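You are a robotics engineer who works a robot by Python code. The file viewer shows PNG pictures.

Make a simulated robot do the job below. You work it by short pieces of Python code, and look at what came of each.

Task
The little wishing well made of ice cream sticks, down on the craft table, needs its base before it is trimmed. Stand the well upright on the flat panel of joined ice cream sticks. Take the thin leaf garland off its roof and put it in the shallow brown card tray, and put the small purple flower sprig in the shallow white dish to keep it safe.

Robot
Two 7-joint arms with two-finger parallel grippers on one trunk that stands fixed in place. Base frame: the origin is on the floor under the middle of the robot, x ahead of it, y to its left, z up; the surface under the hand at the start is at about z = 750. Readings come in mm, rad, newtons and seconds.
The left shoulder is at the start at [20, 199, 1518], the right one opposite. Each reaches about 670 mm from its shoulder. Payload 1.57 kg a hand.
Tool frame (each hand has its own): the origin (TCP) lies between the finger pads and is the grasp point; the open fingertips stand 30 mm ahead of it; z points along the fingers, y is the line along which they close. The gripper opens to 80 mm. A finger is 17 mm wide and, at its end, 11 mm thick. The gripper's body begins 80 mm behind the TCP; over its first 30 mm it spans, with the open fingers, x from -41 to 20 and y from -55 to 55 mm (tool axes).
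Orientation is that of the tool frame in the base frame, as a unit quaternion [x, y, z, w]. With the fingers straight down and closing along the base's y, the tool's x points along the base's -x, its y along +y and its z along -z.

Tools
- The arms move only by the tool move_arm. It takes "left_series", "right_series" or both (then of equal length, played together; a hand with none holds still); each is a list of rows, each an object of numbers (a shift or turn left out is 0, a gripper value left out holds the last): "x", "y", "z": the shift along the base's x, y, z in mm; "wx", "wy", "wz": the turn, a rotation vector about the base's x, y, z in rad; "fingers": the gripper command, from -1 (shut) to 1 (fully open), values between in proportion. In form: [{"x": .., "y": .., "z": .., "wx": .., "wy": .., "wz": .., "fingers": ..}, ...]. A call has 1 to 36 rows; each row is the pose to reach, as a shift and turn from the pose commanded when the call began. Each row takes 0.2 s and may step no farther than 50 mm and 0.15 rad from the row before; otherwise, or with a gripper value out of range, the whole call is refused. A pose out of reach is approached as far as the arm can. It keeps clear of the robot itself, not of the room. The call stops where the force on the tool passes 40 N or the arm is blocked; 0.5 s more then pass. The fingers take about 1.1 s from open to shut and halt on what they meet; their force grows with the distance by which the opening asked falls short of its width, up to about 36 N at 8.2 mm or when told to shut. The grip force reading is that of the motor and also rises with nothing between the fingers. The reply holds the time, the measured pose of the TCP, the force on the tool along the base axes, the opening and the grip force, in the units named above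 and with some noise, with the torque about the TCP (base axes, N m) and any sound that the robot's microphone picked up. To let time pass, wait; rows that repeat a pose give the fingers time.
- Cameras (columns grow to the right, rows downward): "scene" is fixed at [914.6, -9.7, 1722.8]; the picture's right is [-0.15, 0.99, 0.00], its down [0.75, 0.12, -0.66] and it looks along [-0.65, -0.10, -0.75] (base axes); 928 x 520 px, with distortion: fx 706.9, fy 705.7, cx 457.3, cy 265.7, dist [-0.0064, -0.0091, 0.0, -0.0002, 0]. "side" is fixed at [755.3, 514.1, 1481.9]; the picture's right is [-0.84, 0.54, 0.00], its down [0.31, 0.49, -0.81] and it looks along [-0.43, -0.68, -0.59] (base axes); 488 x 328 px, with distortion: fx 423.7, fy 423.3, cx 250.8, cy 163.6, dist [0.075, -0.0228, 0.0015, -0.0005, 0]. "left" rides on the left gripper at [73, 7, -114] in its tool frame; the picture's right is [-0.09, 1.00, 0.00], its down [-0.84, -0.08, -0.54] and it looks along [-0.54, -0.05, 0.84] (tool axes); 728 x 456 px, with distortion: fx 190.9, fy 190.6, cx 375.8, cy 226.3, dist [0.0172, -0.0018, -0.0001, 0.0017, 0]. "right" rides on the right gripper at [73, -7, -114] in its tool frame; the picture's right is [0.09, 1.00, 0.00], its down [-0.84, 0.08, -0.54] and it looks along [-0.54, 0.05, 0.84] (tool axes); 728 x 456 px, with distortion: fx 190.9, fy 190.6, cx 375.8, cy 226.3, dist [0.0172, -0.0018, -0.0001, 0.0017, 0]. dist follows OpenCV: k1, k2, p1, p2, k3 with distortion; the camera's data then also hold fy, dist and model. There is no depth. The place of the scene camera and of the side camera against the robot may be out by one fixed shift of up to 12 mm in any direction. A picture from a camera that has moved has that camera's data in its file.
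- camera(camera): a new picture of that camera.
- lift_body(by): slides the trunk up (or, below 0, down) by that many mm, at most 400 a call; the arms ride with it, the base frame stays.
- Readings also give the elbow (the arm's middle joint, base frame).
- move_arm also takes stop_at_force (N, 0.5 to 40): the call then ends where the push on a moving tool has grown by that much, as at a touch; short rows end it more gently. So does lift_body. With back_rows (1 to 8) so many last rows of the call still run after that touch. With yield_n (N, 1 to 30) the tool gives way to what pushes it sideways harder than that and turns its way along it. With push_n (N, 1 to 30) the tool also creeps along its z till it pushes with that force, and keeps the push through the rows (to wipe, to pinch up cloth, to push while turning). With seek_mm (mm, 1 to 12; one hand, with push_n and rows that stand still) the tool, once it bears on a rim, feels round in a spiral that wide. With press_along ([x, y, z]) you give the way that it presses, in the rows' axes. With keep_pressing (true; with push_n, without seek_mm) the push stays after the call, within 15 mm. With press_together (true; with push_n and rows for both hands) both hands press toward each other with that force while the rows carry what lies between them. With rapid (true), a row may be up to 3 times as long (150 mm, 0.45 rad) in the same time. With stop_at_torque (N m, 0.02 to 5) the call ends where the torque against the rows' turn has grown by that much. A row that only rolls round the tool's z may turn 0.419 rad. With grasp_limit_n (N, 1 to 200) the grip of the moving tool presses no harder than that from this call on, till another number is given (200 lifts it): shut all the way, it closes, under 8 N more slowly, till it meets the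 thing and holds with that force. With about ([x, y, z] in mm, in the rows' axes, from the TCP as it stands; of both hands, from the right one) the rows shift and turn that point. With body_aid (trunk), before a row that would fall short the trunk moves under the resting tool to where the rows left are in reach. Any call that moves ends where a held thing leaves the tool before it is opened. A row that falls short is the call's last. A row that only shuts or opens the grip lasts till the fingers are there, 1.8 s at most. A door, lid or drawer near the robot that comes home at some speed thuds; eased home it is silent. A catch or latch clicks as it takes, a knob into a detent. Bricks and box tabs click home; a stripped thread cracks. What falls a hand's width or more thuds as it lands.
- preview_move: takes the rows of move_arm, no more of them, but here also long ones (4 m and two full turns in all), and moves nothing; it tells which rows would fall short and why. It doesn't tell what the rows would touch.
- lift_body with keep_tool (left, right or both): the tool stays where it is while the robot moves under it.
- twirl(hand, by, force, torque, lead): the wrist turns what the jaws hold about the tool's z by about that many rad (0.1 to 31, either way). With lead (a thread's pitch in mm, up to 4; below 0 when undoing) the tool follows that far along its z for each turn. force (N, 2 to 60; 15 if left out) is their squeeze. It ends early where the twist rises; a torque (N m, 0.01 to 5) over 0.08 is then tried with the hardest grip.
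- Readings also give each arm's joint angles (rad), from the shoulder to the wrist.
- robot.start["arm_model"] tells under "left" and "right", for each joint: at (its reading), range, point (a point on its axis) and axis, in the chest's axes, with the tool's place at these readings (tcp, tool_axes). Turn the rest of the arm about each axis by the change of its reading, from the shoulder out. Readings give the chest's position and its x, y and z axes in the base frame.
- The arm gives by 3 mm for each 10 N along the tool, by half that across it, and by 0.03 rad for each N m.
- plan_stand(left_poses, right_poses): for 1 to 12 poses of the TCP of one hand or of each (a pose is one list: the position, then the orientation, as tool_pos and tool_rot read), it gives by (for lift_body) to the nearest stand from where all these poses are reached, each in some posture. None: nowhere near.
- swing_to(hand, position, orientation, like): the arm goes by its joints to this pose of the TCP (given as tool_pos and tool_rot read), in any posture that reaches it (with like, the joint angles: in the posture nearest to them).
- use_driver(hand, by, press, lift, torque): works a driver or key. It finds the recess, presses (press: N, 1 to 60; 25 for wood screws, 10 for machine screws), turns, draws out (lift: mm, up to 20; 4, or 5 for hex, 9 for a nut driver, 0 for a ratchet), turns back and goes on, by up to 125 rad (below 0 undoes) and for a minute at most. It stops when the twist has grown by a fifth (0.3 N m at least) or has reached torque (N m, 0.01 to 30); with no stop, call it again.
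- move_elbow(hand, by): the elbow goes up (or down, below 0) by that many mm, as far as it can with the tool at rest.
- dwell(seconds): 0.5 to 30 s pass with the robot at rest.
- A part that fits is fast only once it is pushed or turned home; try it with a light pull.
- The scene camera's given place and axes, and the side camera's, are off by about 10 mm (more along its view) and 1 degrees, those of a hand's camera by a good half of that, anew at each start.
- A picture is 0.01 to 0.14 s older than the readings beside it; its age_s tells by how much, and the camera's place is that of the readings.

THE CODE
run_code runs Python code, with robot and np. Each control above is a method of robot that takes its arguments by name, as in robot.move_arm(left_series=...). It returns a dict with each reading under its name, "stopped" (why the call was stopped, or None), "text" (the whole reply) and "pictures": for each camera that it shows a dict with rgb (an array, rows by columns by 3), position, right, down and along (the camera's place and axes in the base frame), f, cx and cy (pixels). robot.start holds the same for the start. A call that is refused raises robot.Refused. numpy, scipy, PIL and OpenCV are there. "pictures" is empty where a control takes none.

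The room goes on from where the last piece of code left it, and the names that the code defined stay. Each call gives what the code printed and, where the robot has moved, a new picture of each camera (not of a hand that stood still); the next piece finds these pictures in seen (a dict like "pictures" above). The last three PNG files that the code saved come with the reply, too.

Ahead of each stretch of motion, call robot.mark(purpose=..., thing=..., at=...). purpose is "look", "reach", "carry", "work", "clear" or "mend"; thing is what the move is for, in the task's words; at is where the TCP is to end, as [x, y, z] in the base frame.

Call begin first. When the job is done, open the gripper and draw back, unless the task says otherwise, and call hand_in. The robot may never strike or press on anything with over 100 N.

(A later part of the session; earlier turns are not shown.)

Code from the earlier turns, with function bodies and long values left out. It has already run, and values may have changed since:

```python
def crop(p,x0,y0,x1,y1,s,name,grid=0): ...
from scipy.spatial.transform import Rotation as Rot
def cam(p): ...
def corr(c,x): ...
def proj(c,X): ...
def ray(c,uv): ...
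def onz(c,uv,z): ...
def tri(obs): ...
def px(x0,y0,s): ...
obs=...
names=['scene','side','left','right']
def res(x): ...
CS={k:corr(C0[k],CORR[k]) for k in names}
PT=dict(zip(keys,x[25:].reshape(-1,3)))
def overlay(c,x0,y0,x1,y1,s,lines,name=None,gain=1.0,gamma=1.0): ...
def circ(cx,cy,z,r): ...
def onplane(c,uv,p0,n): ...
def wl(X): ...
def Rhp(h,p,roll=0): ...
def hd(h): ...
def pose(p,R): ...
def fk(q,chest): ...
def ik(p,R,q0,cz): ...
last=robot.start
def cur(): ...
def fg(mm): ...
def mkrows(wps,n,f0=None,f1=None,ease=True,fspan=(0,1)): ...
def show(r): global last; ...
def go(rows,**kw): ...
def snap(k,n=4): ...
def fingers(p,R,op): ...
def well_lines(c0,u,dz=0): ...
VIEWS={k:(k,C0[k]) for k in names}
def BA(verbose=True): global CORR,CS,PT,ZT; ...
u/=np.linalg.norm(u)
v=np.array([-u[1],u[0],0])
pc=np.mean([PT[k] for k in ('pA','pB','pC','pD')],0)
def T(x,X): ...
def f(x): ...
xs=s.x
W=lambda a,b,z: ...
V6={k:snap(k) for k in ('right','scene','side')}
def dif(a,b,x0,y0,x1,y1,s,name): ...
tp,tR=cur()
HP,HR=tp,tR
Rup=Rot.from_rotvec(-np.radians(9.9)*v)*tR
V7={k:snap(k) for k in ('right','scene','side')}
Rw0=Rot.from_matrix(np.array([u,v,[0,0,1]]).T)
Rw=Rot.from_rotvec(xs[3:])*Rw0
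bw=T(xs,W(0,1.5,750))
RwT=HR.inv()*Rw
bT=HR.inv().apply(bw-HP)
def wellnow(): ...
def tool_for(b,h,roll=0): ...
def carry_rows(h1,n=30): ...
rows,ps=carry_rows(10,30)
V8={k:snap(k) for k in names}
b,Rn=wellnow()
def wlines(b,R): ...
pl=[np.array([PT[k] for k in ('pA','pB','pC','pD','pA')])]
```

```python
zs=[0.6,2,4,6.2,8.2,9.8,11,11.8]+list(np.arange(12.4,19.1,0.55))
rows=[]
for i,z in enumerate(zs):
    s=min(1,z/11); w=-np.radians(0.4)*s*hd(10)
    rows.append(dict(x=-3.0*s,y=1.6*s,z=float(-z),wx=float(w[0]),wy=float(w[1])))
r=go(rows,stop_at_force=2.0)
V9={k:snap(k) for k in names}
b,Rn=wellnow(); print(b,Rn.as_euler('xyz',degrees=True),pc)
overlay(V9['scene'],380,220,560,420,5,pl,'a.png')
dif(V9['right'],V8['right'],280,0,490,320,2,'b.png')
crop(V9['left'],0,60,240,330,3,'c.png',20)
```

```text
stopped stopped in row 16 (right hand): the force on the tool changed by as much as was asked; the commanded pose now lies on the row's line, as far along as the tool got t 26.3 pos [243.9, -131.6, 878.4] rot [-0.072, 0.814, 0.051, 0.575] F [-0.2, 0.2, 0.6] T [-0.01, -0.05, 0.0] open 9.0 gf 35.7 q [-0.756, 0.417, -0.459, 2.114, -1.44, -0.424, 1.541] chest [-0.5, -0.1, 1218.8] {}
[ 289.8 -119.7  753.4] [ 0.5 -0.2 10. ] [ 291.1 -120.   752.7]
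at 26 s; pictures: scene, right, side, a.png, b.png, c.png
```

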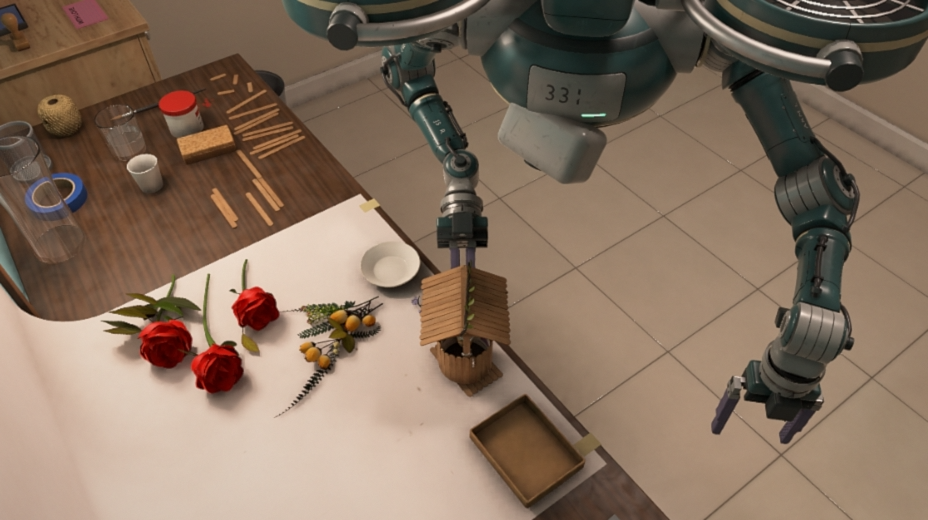

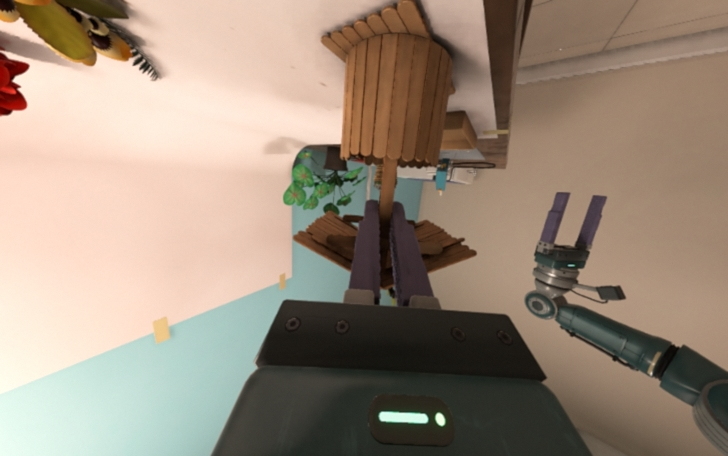

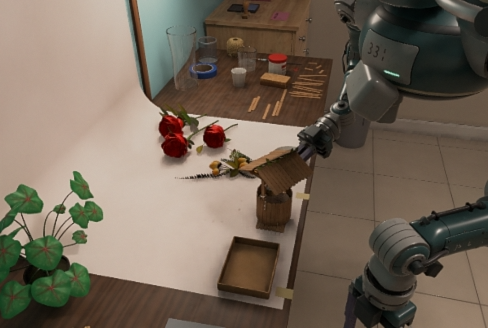

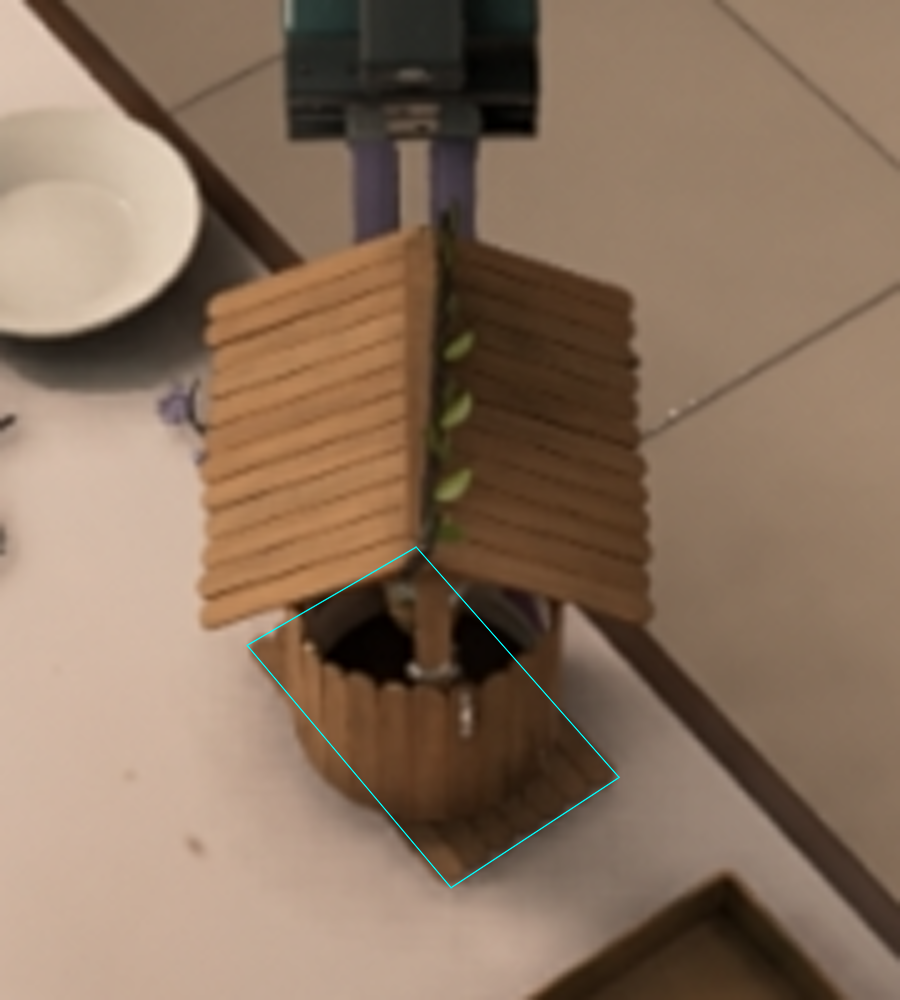

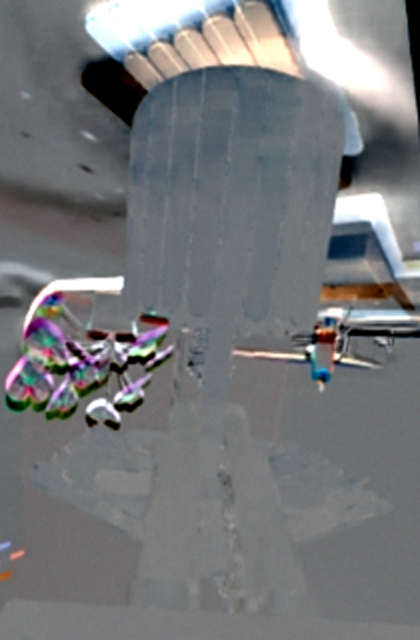

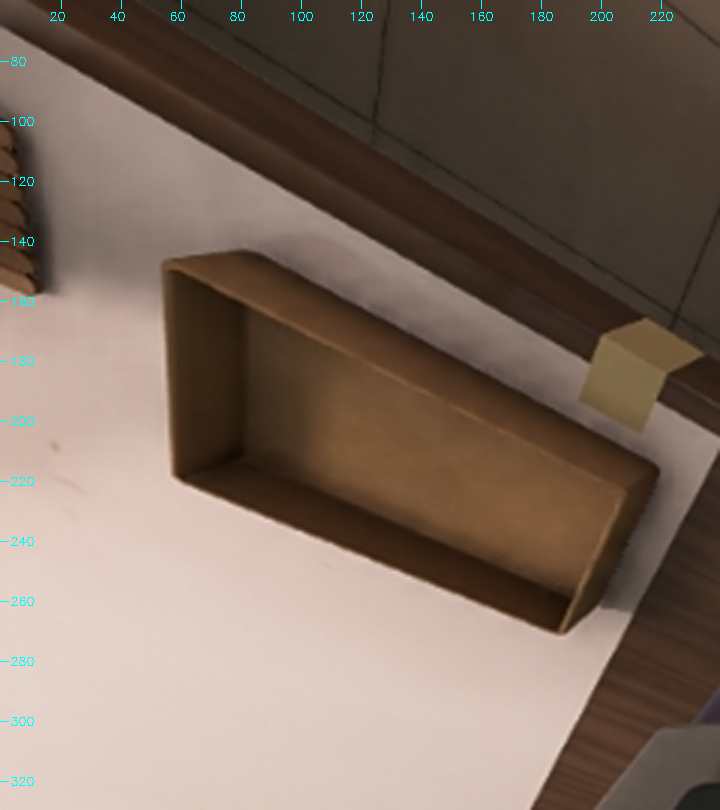

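```python
tp,tR=cur(); zt_=tR.apply([0,0,1]); WB,WRn=wellnow()
rows=[dict(fingers=fg(24))]
for dz,bk in ((2,0),(4.5,3),(5,12),(5,27),(5,45),(5,60),(5,69),(5,72)):
    d=-bk*zt_-[0,0,dz]; rows.append(dict(x=float(d[0]),y=float(d[1]),z=float(d[2])))
pv=robot.preview_move(right_series=rows)['text']; print(pv)
if pv.startswith('every'):
    robot.mark(purpose='clear',thing='wishing well',at=[float(a) for a in tp+d])
    r=go(rows)
    V10={k:snap(k) for k in ('right','scene','side')}
    overlay(V10['scene'],380,220,560,420,5,pl,'a.png')
    crop(V10['right'],300,20,470,290,4,'b.png',10)
```

```text
every row is in reach
stopped None t 28.6 pos [178.0, -142.2, 898.3] rot [-0.072, 0.814, 0.051, 0.575] F [0.0, -0.1, -0.7] T [0.02, 0.0, 0.0] open 24.4 gf 0.0 q [-1.004, 0.562, -0.51, 2.215, -1.792, -0.585, 1.861] chest [-0.5, -0.1, 1218.8] {}
at 29 s; pictures: scene, right, side, a.png, b.png
```

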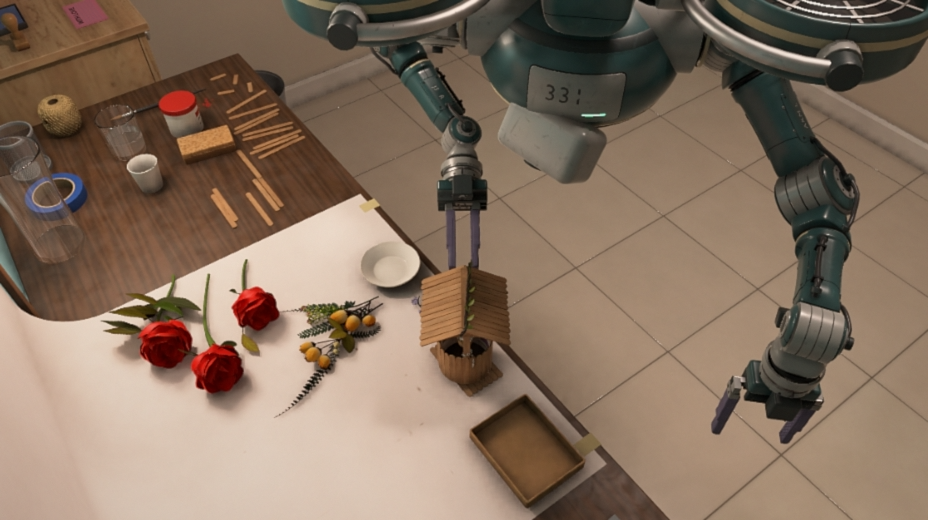

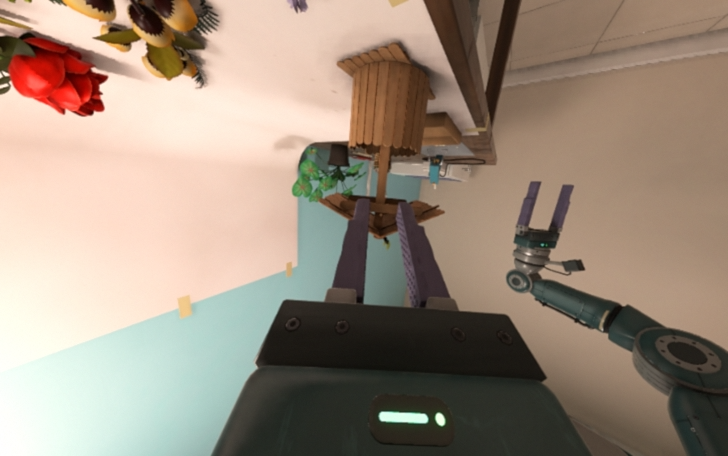

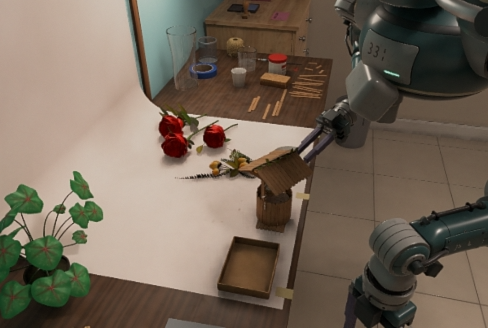

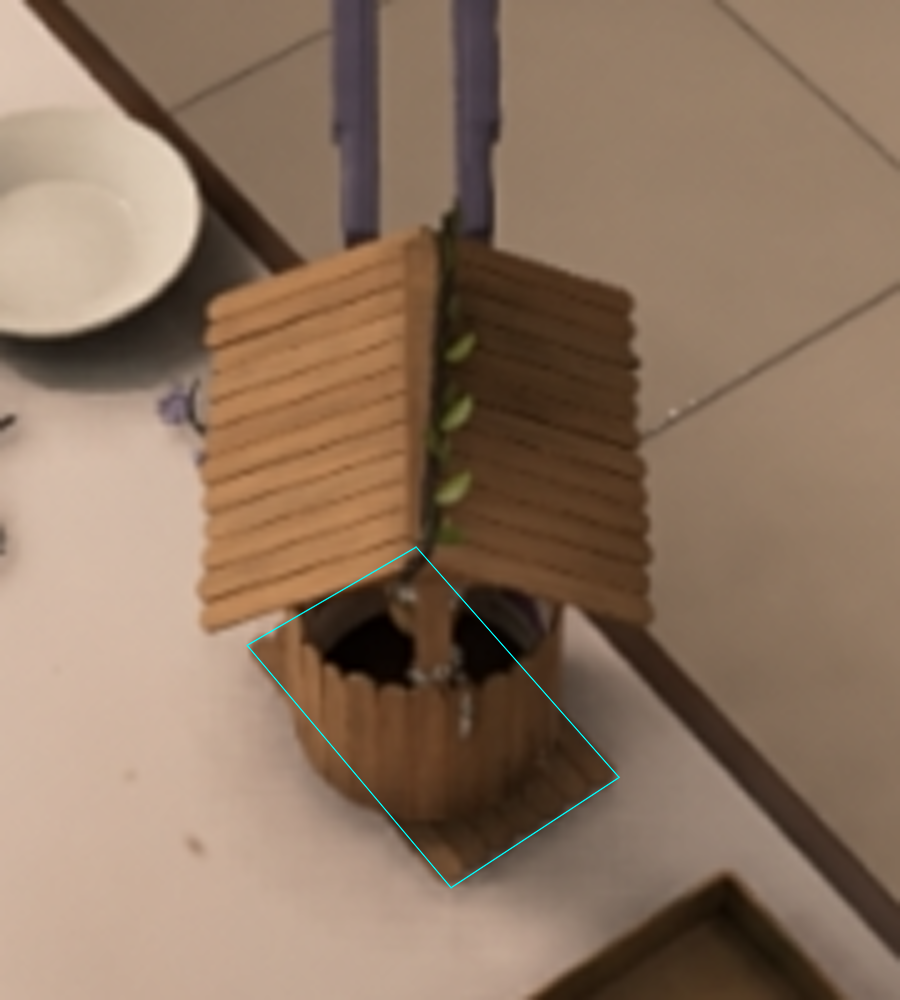

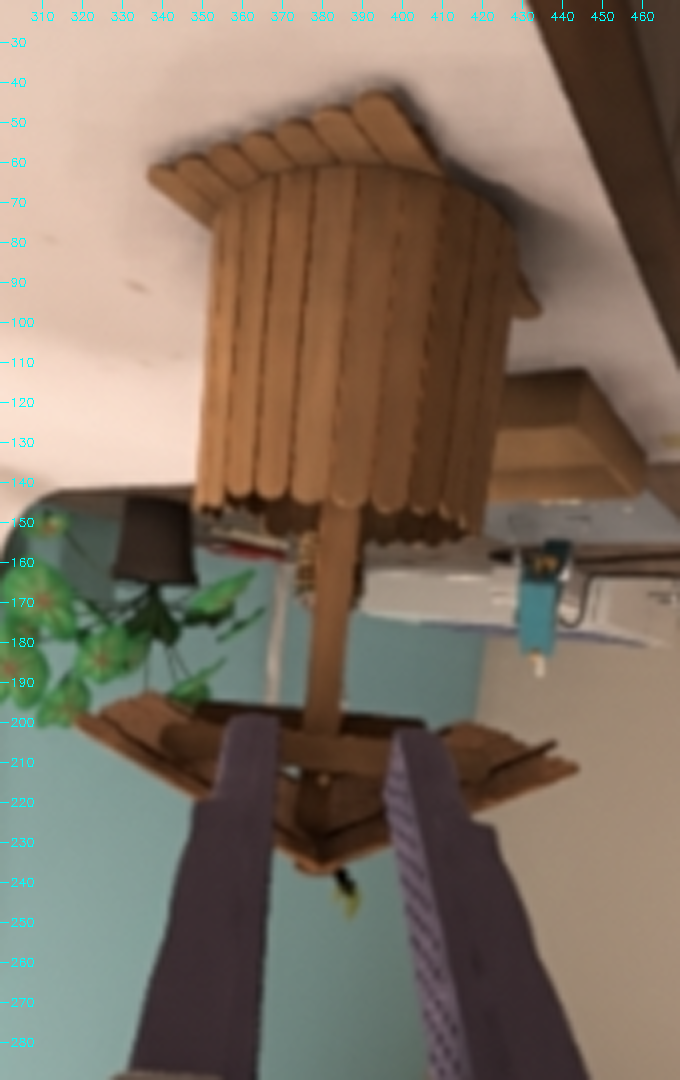

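```python
robot.mark(purpose='reach',thing='leaf garland',at=[283.,-117.,954.])
r=show(robot.lift_body(by=125))
V11={k:snap(k) for k in names}
crop(V10['right'],355,215,405,260,18,'a.png',5)
crop(V11['scene'],430,250,500,350,10,'b.png',5)
crop(V11['right'],310,60,470,200,6,'c.png',10)
```

```text
stopped None t 30.8 pos [178.3, -142.9, 1022.8] rot [-0.072, 0.814, 0.051, 0.575] F [0.1, 0.1, 0.9] T [-0.02, 0.0, 0.01] open 24.4 gf 0.0 q [-1.002, 0.562, -0.51, 2.213, -1.794, -0.585, 1.862] chest [-0.2, -0.6, 1343.9] {}
at 31 s; pictures: scene, right, left, side, a.png, b.png, c.png
```

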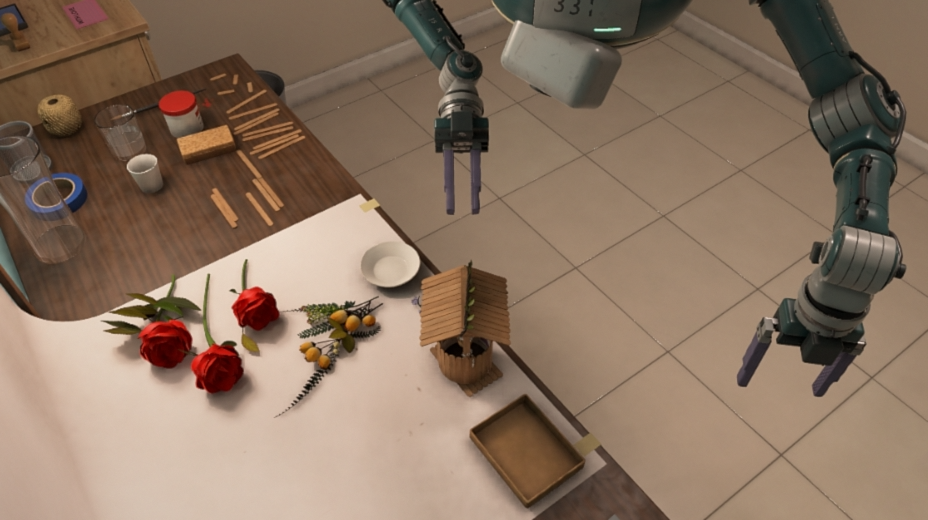

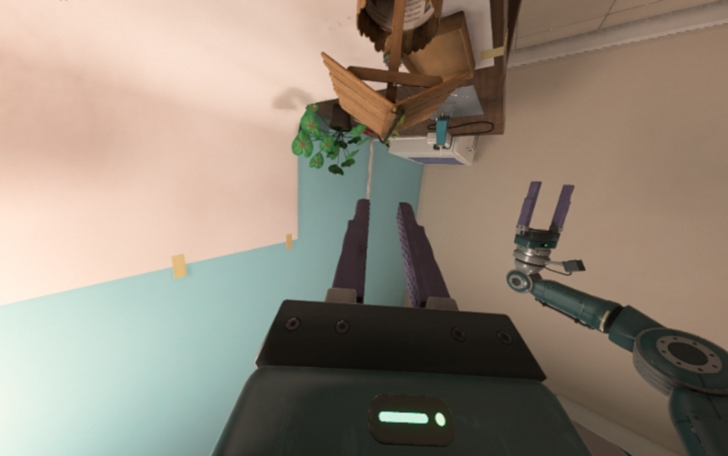

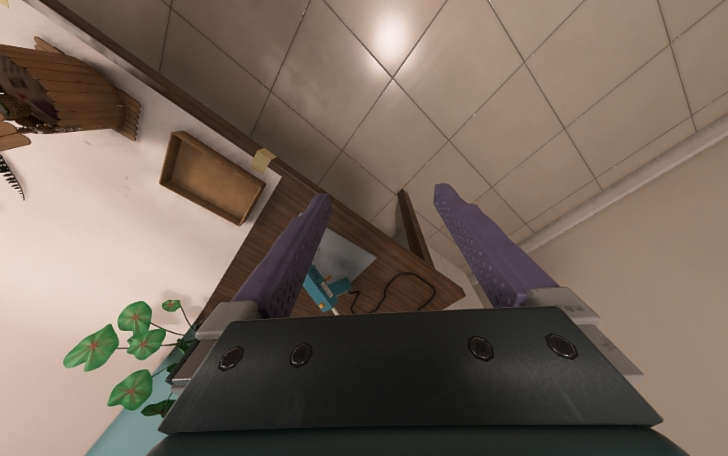

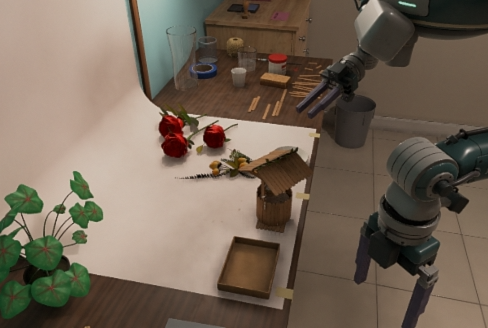

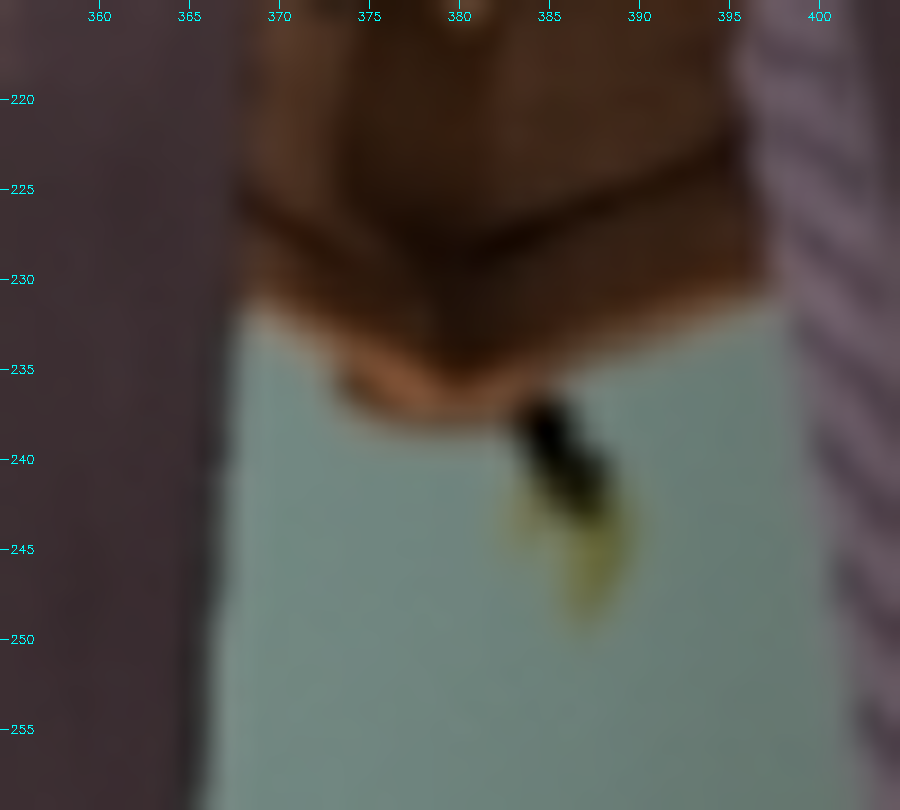

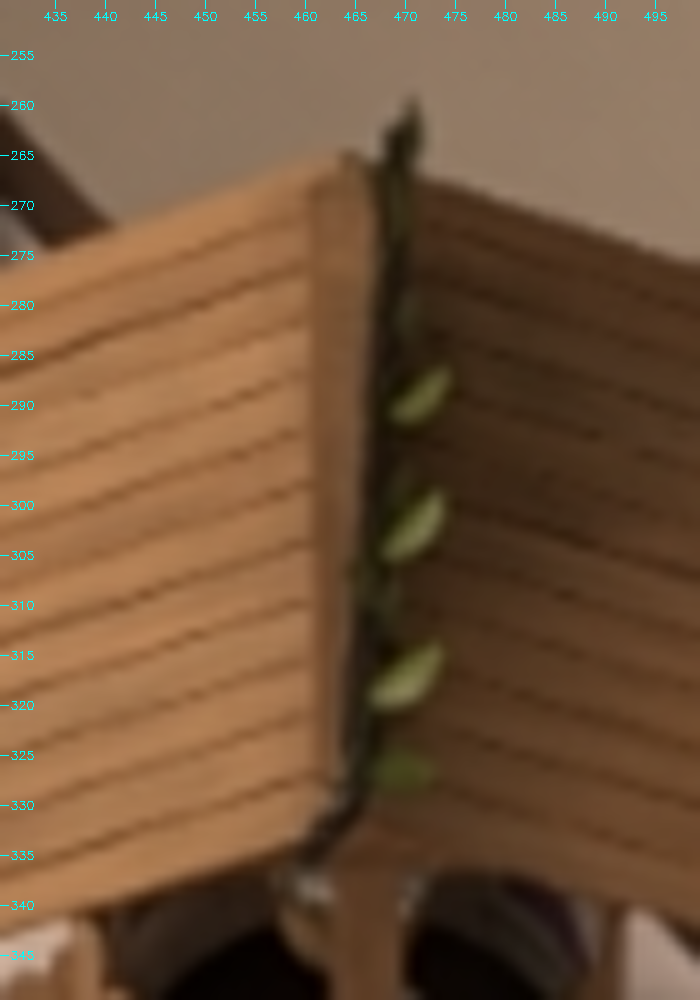

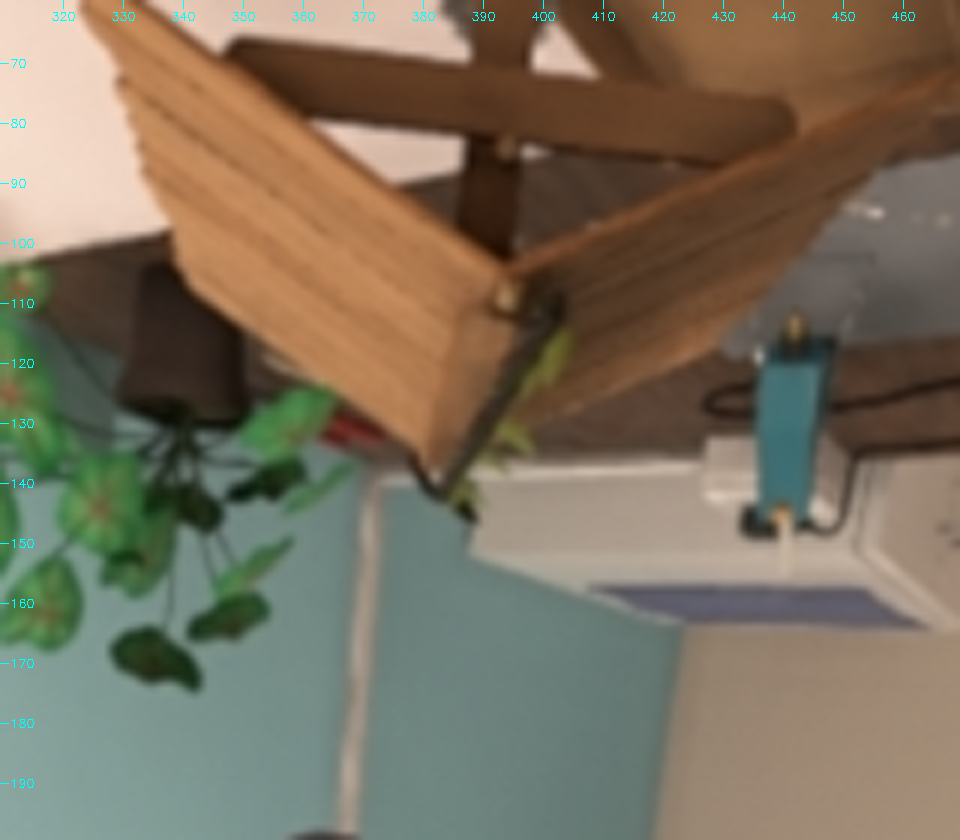

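```python
a10=px(355,215,18); s11=px(430,250,10); r11=px(310,60,6); b10=px(300,20,4)
u2=hd(10); v2=hd(100)
def w2(X): return np.array([(X-WB)@u2,(X-WB)@v2,X[2]])
for n,o in dict(apex=[(V10['right'],a10(455,405)),(V11['right'],r11(510,272))],
   apex3=[(V10['right'],a10(455,405)),(V11['right'],r11(510,272)),(V11['scene'],s11(345,152))],
   gend=[(V10['right'],a10(585,490)),(V11['right'],r11(555,297))],
   e2n=[(V10['right'],b10(75,722)),(V11['right'],np.array([321.3,51.5])),(V11['scene'],px(380,220,5)(210,303))],
   bend=[(V11['right'],r11(440,492)),(V11['scene'],s11(352,800))]).items():
    X,e=tri(o); print(n,X,w2(X),e)
for q in [(398,200),(385,300),(375,420),(368,520),(360,650),(353,780),(308,220),(312,500),(315,760)]: print(w2(onz(V11['scene'],s11(*q),925.5)))
for q in [(545,330),(515,370),(490,410),(465,450),(445,485)]: print('r',w2(onz(V11['right'],r11(*q),925.5)))
Rgar=Rhp(8,74); zq=Rgar.apply([0,0,1])
gc=WB*[1,1,0]+3.5*v2+4*u2+[0,0,925]
pre2=gc-30*zq+[0,0,25]
tp,tR=cur()
rows=mkrows([(np.array([252,-126,1015.]),Rhp(9,44)),(pre2,Rgar)],14)
print(pre2,robot.preview_move(right_series=rows)['text'])
q=np.array(last['right_joint angles'])
for rw in rows:
    p=tp+[rw['x'],rw['y'],rw['z']]; R=Rot.from_rotvec([rw['wx'],rw['wy'],rw['wz']])*tR
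    q,e,el=ik(p,R,q,1344); print(p,q.round(2).tolist(),round(e,1),'cam',w2(p+R.apply([73,-7,-114])))
```

```text
apex [ 231.3 -130.   921.7] [-59.4  -0.  921.7] [ 0.3  0.  -0.2 -0. ]
apex3 [ 229.8 -130.7  922. ] [-61.   -0.4 922. ] [-0.1  0.8 -0.5 -0.4  0.9  0.6]
gend [ 227.1 -123.5  925.3] [-62.3   7.1 925.3] [-0.3 -0.   0.3  0. ]
e2n [ 243.1 -194.4  888.9] [-58.9 -65.5 888.9] [-0.4  0.5 -0.5 -0.1  1.5  0.8]
bend [ 353.3 -110.4  930.1] [ 64.2  -1.9 930.1] [-0.6 -0.1  0.6 -0. ]
[-49.5   6.  925.5]
[-30.    3.6 925.5]
[ -7.2   1.7 925.5]
[ 11.3   0.4 925.5]
[ 34.8  -1.1 925.5]
[ 57.5  -2.5 925.5]
[-45.8  -7.6 925.5]
[  7.5  -7.6 925.5]
[ 54.   -7.8 925.5]
r [-48.5   7.7 925.5]
r [-26.3   5.8 925.5]
r [  1.3   4.4 925.5]
r [ 37.4   2.6 925.5]
r [ 79.1   1.  925.5]
[ 284.9 -116.7  978.8] every row is in reach
[ 180.9 -142.3 1022.8] [-1.0, 0.55, -0.5, 2.22, -1.76, -0.56, 1.83] 0.0 cam [-243.3  -10.6  993.7]
[ 188.6 -140.6 1022.7] [-0.99, 0.53, -0.47, 2.26, -1.59, -0.52, 1.66] 0.1 cam [-236.4  -10.   998.2]
[ 200.6 -137.9 1022.2] [-0.91, 0.56, -0.51, 2.31, -1.29, -0.58, 1.4] 0.1 cam [-225.3   -9.1 1005.3]
[ 215.6 -134.6 1021.1] [-0.78, 0.61, -0.58, 2.37, -0.99, -0.72, 1.16] 0.1 cam [-210.9   -8.  1014.3]
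[ 231.5 -131.  1019.2] [-0.63, 0.62, -0.64, 2.42, -0.72, -0.88, 0.98] 0.1 cam [-194.7   -6.6 1024.6]
[ 245.8 -127.6 1016.6] [-0.48, 0.6, -0.66, 2.44, -0.49, -1.06, 0.84] 0.0 cam [-178.8   -5.2 1035.6]
[ 256.5 -124.8 1013.4] [-0.35, 0.56, -0.66, 2.44, -0.3, -1.24, 0.74] 0.0 cam [-165.1   -3.8 1046.4]
[ 266.  -122.3 1008.4] [-0.22, 0.5, -0.65, 2.41, -0.15, -1.39, 0.67] 0.0 cam [-151.1   -2.7 1055.1]
[ 273.9 -120.2 1001.9] [-0.12, 0.45, -0.63, 2.35, -0.03, -1.52, 0.62] 0.0 cam [-137.6   -1.7 1061.2]
[ 279.6 -118.6  995. ] [-0.04, 0.4, -0.61, 2.27, 0.06, -1.61, 0.59] 0.0 cam [-125.9   -0.9 1064.9]
[ 282.9 -117.6  988.5] [0.02, 0.36, -0.6, 2.2, 0.12, -1.67, 0.57] 0.0 cam [-116.9   -0.4 1067. ]
[ 284.4 -117.   983.3] [0.06, 0.34, -0.59, 2.15, 0.16, -1.71, 0.56] 0.0 cam [-110.7    0.  1067.9]
[ 284.9 -116.7  980. ] [0.09, 0.32, -0.59, 2.11, 0.18, -1.74, 0.55] 0.0 cam [-107.2    0.3 1068.2]
[ 284.9 -116.7  978.8] [0.09, 0.32, -0.59, 2.1, 0.19, -1.74, 0.55] 0.0 cam [-106.     0.3 1068.3]
at 31 s; pictures: scene, side
```

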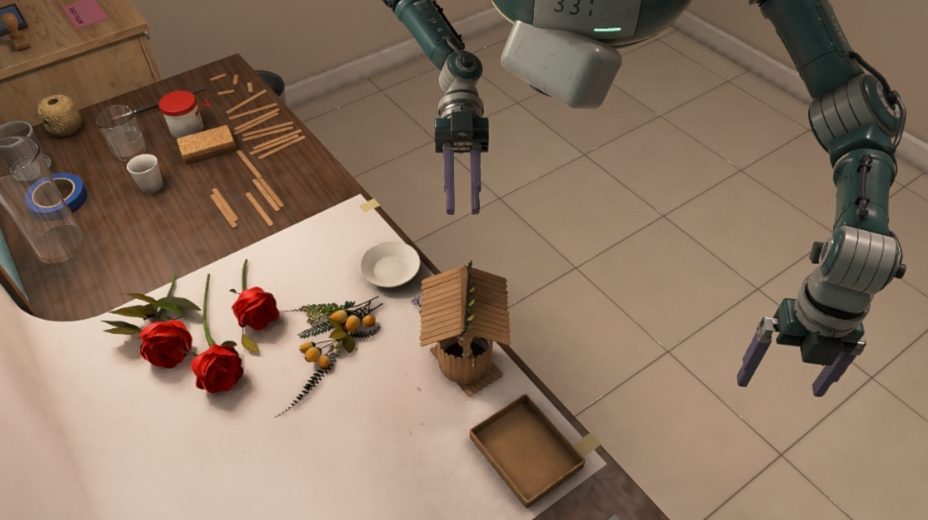

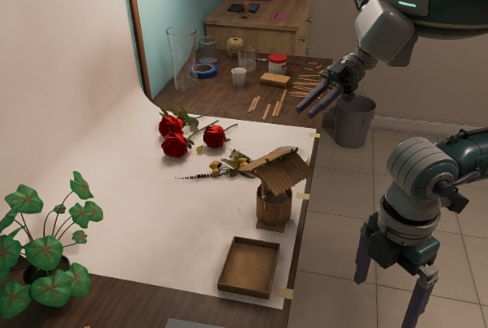

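```python
Rgar=Rhp(6,75); zq=Rgar.apply([0,0,1])
gc=WB*[1,1,0]+2.8*v2+4*u2+[0,0,926]
pre2=gc-30*zq+[0,0,22]
rows=mkrows([(np.array([252,-126,1015.]),Rhp(9,44)),(pre2,Rgar)],14)
for rw in rows: rw['fingers']=fg(30)
r=go(rows)
V12={k:snap(k) for k in ('right','scene','side')}
tp,tR=cur(); fl=fingers(tp,tR,last['right_opening'])
crop(V12['right'],340,110,430,250,8,'a.png',10)
overlay(V12['scene'],430,240,500,350,10,fl,'b.png')
overlay(V12['side'],240,115,320,185,12,fl,'c.png',gamma=0.7);
```

```text
stopped None t 34.0 pos [285.8, -116.5, 976.4] rot [-0.056, 0.99, 0.007, 0.129] F [0.1, -0.1, 0.1] T [0.0, 0.03, 0.04] open 30.1 gf 0.0 q [0.075, 0.246, -0.536, 2.079, 0.14, -1.778, 0.496] chest [-0.1, -0.6, 1343.9] {}
at 34 s; pictures: scene, right, side, a.png, b.png, c.png
```

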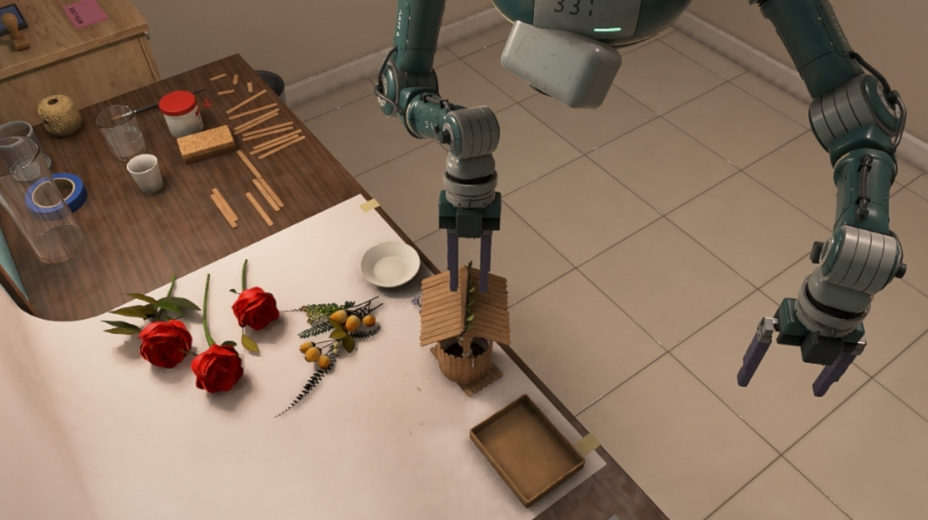

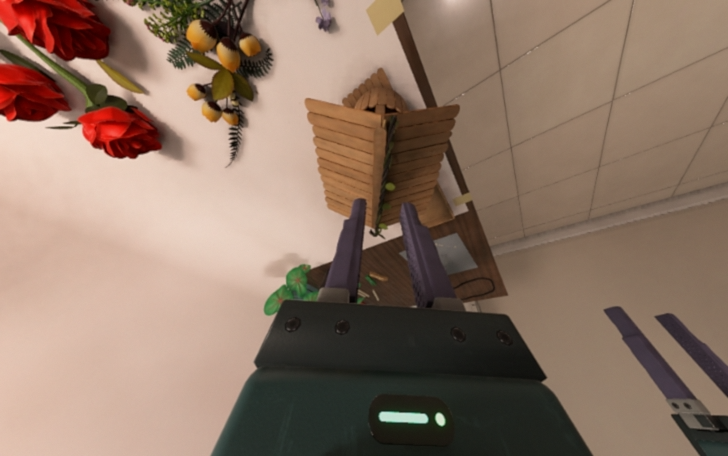

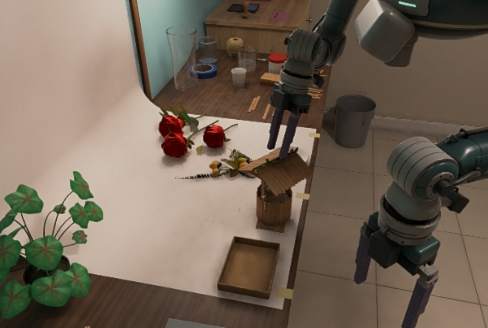

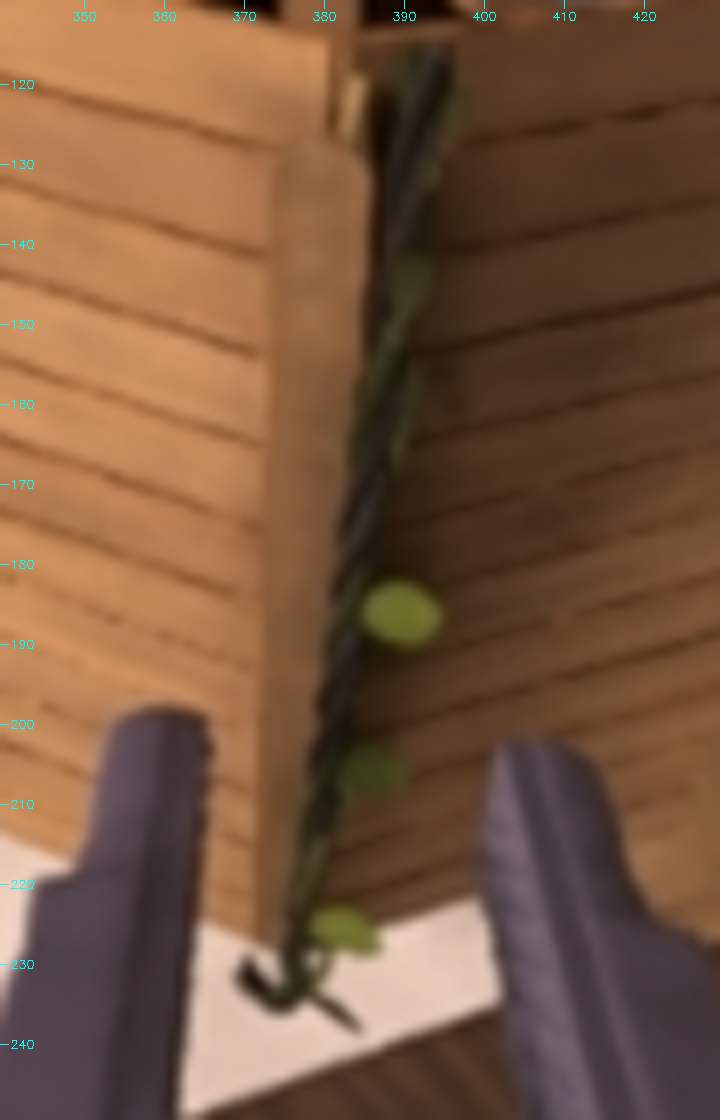

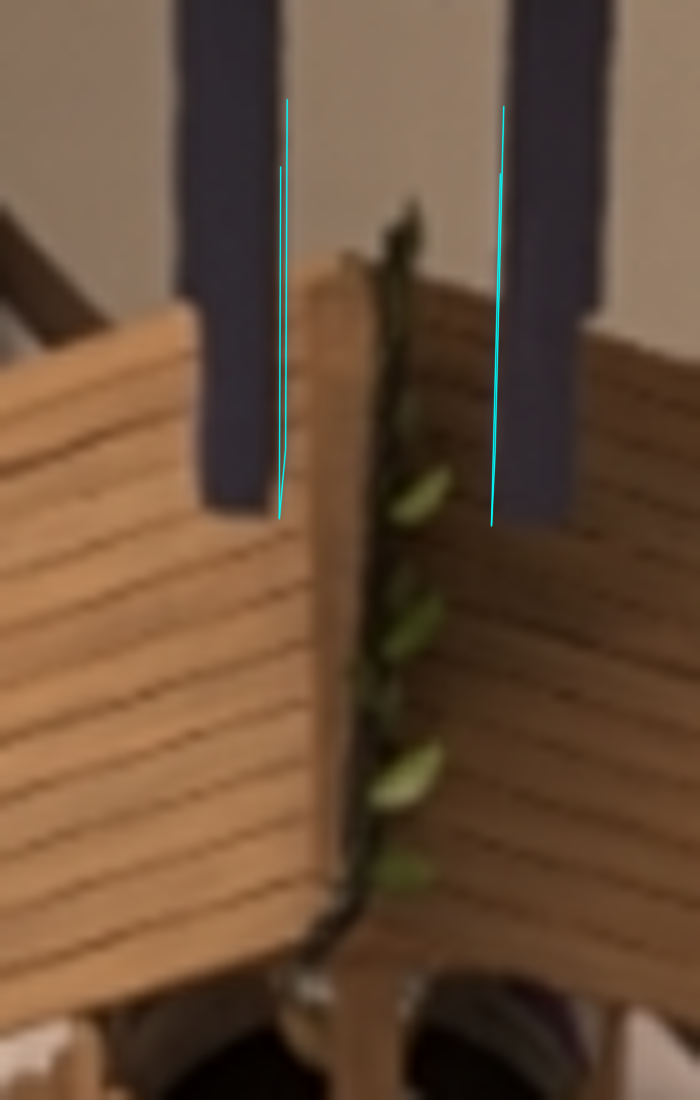

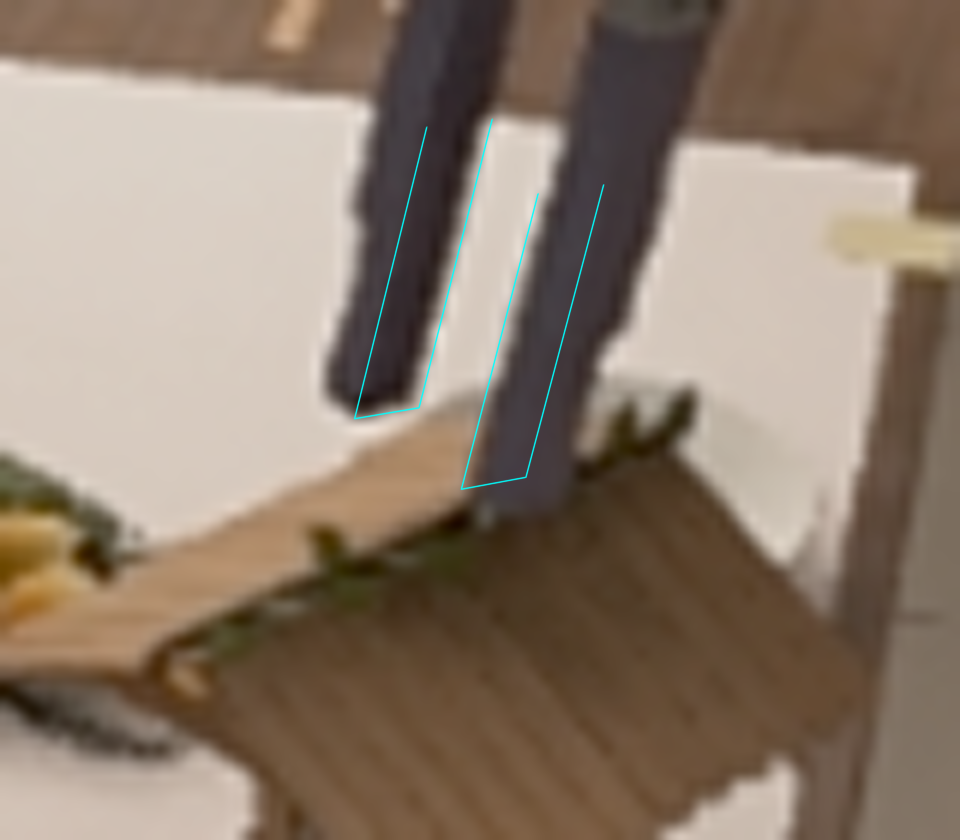

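```python
r12=px(340,110,8)
VIEWS['r10']=('right',V10['right']['raw']); VIEWS['r11']=('right',V11['right']['raw']); VIEWS['r12']=('right',V12['right']['raw'])
obs['apex']=dict(r10=a10(455,405),r11=r11(510,272),r12=r12(345,36),scene=s11(345,152))
obs['rod']=dict(r11=r11(508,292),r12=r12(357,82))
obs['gend']=dict(r10=a10(585,490),r11=r11(555,297),r12=r12(432,52))
obs['hook']=dict(r11=r11(414,462),r12=r12(247,968),scene=s11(310,856))
obs['bend']=dict(r11=r11(440,492),r12=r12(287,1000),scene=s11(352,800))
obs['tstain']['r10']=b10(138,287)
obs['pB']['r10']=b10(141,172); obs['pA']['r10']=b10(389,86)
crop(V12['right'],290,0,480,130,6,'a.png',10)
crop(V11['right'],370,95,415,150,18,'b.png',5)
BA(False)
for n in ('apex','rod','gend','hook','bend','pA','pB'): print(n,PT[n],w2(PT[n]),[(proj(CS[k],PT[n])[0]-uv).round(1).tolist() for k,uv in obs[n].items()])
print('cap end',w2(tri([(CS['r10'],a10(440,432)),(CS['r12'],r12(325,142))])[0]))
```

```text
scene [-11.    2.6 -10.3] [ 0.1 -0.8 -0.2]
side [ -9.1   7.5 -10.7] [ 0.2  0.3 -0.2]
left [-6.   5.9  5.6] [ 0.   0.4 -0.2]
right [ -6.7  -2.5 -10.4] [-0.3  0.1 -0.2]
zt 749.721307458576 rms 0.5200907732459387
apex [ 227.  -131.6  921.4] [-63.9  -0.9 921.4] [[0.2, 0.7], [-0.2, -0.5], [-0.1, 0.2], [0.3, 0.0]]
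rod [ 229.7 -130.1  923.4] [-61.    0.2 923.4] [[0.6, 0.0], [-0.4, 0.0]]
gend [ 225.4 -124.1  924.8] [-64.2   6.8 924.8] [[-0.1, -0.4], [0.4, 0.4], [-0.2, -0.1]]
hook [ 356.4 -116.5  921.1] [ 66.2  -8.4 921.1] [[0.1, -0.5], [-0.0, 0.4], [-0.1, -0.2]]
bend [ 352.1 -110.7  929.1] [ 62.9  -2.  929.1] [[-0.4, 0.1], [0.1, -0.1], [0.3, 0.0]]
pA [ 224.9 -134.9  752.9] [-66.5  -3.8 752.9] [[-0.0, 0.1], [0.1, 0.3], [-0.1, -0.2], [0.2, 0.1], [-0.1, 0.0]]
pB [ 274.1 -184.1  753.5] [-26.6 -60.7 753.5] [[0.1, 0.2], [0.2, -0.1], [-0.0, 0.1], [-0.0, -0.2], [-0.1, 0.0]]
cap end [-56.3  -1.9 924.8]
at 34 s; pictures: a.png, b.png
```

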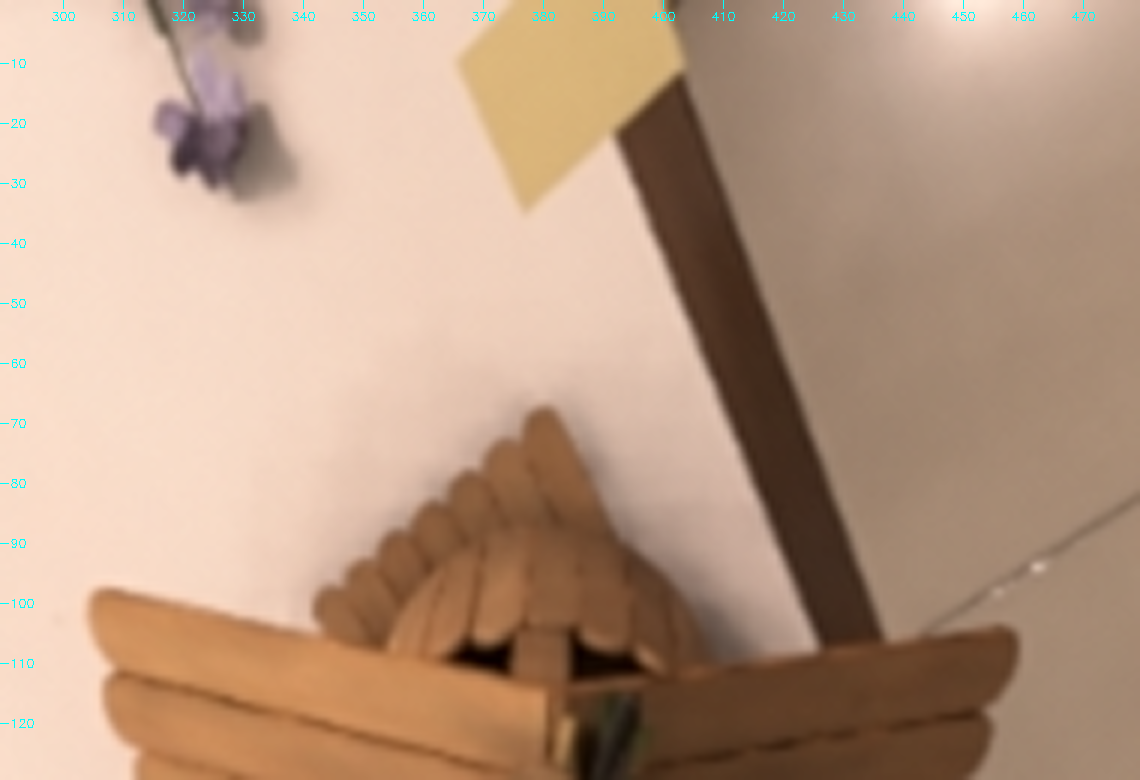

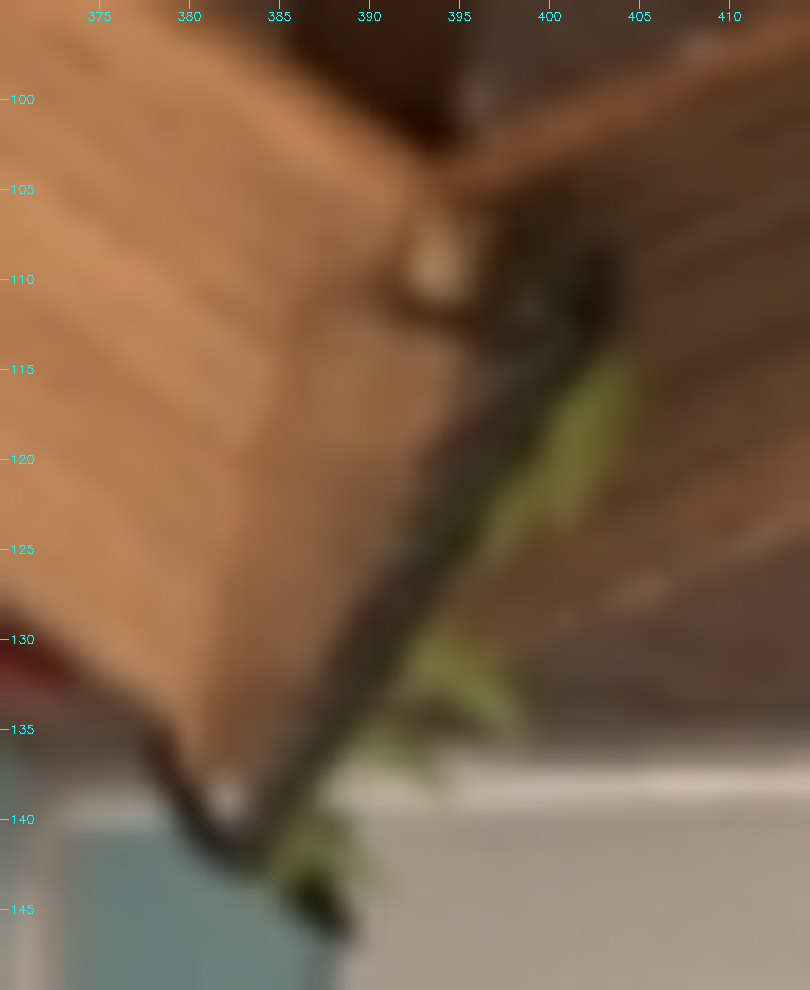

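```python
W2=lambda a,b,z: WB*[1,1,0]+a*u2+b*v2+[0,0,z]
for q in [(385,400),(357,540),(335,680),(318,800)]: print('stem',w2(onz(CS['r12'],r12(*q),927.3)))
for q in [(267,400),(262,600),(258,800)]: print('cap edge',w2(onz(CS['r12'],r12(*q),924)))
tgt=W2(6,-3.6,930.5)-Rgar.apply([8.5,-11.5,30])
r=go(mkrows([(tgt,Rgar)],5,30,23,fspan=(0,0.2)),stop_at_force=3)
V13={k:snap(k) for k in ('right','scene','side')}
tp,tR=cur(); fl=fingers(tp,tR,last['right_opening']); print([w2(f[2]) for f in fl])
crop(V13['right'],350,160,420,260,11,'a.png',10)
crop(V13['scene'],440,270,500,350,12,'b.png',10)
```

```text
stem [-32.4   5.2 927.3]
stem [-15.5   3.4 927.3]
stem [  4.2   2.  927.3]
stem [ 24.    0.8 927.3]
cap edge [-30.   -7.1 924. ]
cap edge [ -4.6  -7.2 924. ]
cap edge [ 27.5  -7.2 924. ]
stopped None t 35.5 pos [294.4, -110.3, 960.5] rot [-0.052, 0.99, 0.007, 0.133] F [-0.4, -0.4, -0.7] T [0.03, 0.01, 0.0] open 23.0 gf 0.0 q [0.087, 0.227, -0.55, 1.99, 0.119, -1.703, 0.497] chest [-0.2, -0.6, 1343.9] {}
[array([  5.1,  -3. , 929.3]), array([  6.7,  19.9, 929.3])]
at 35 s; pictures: scene, right, side, a.png, b.png
```

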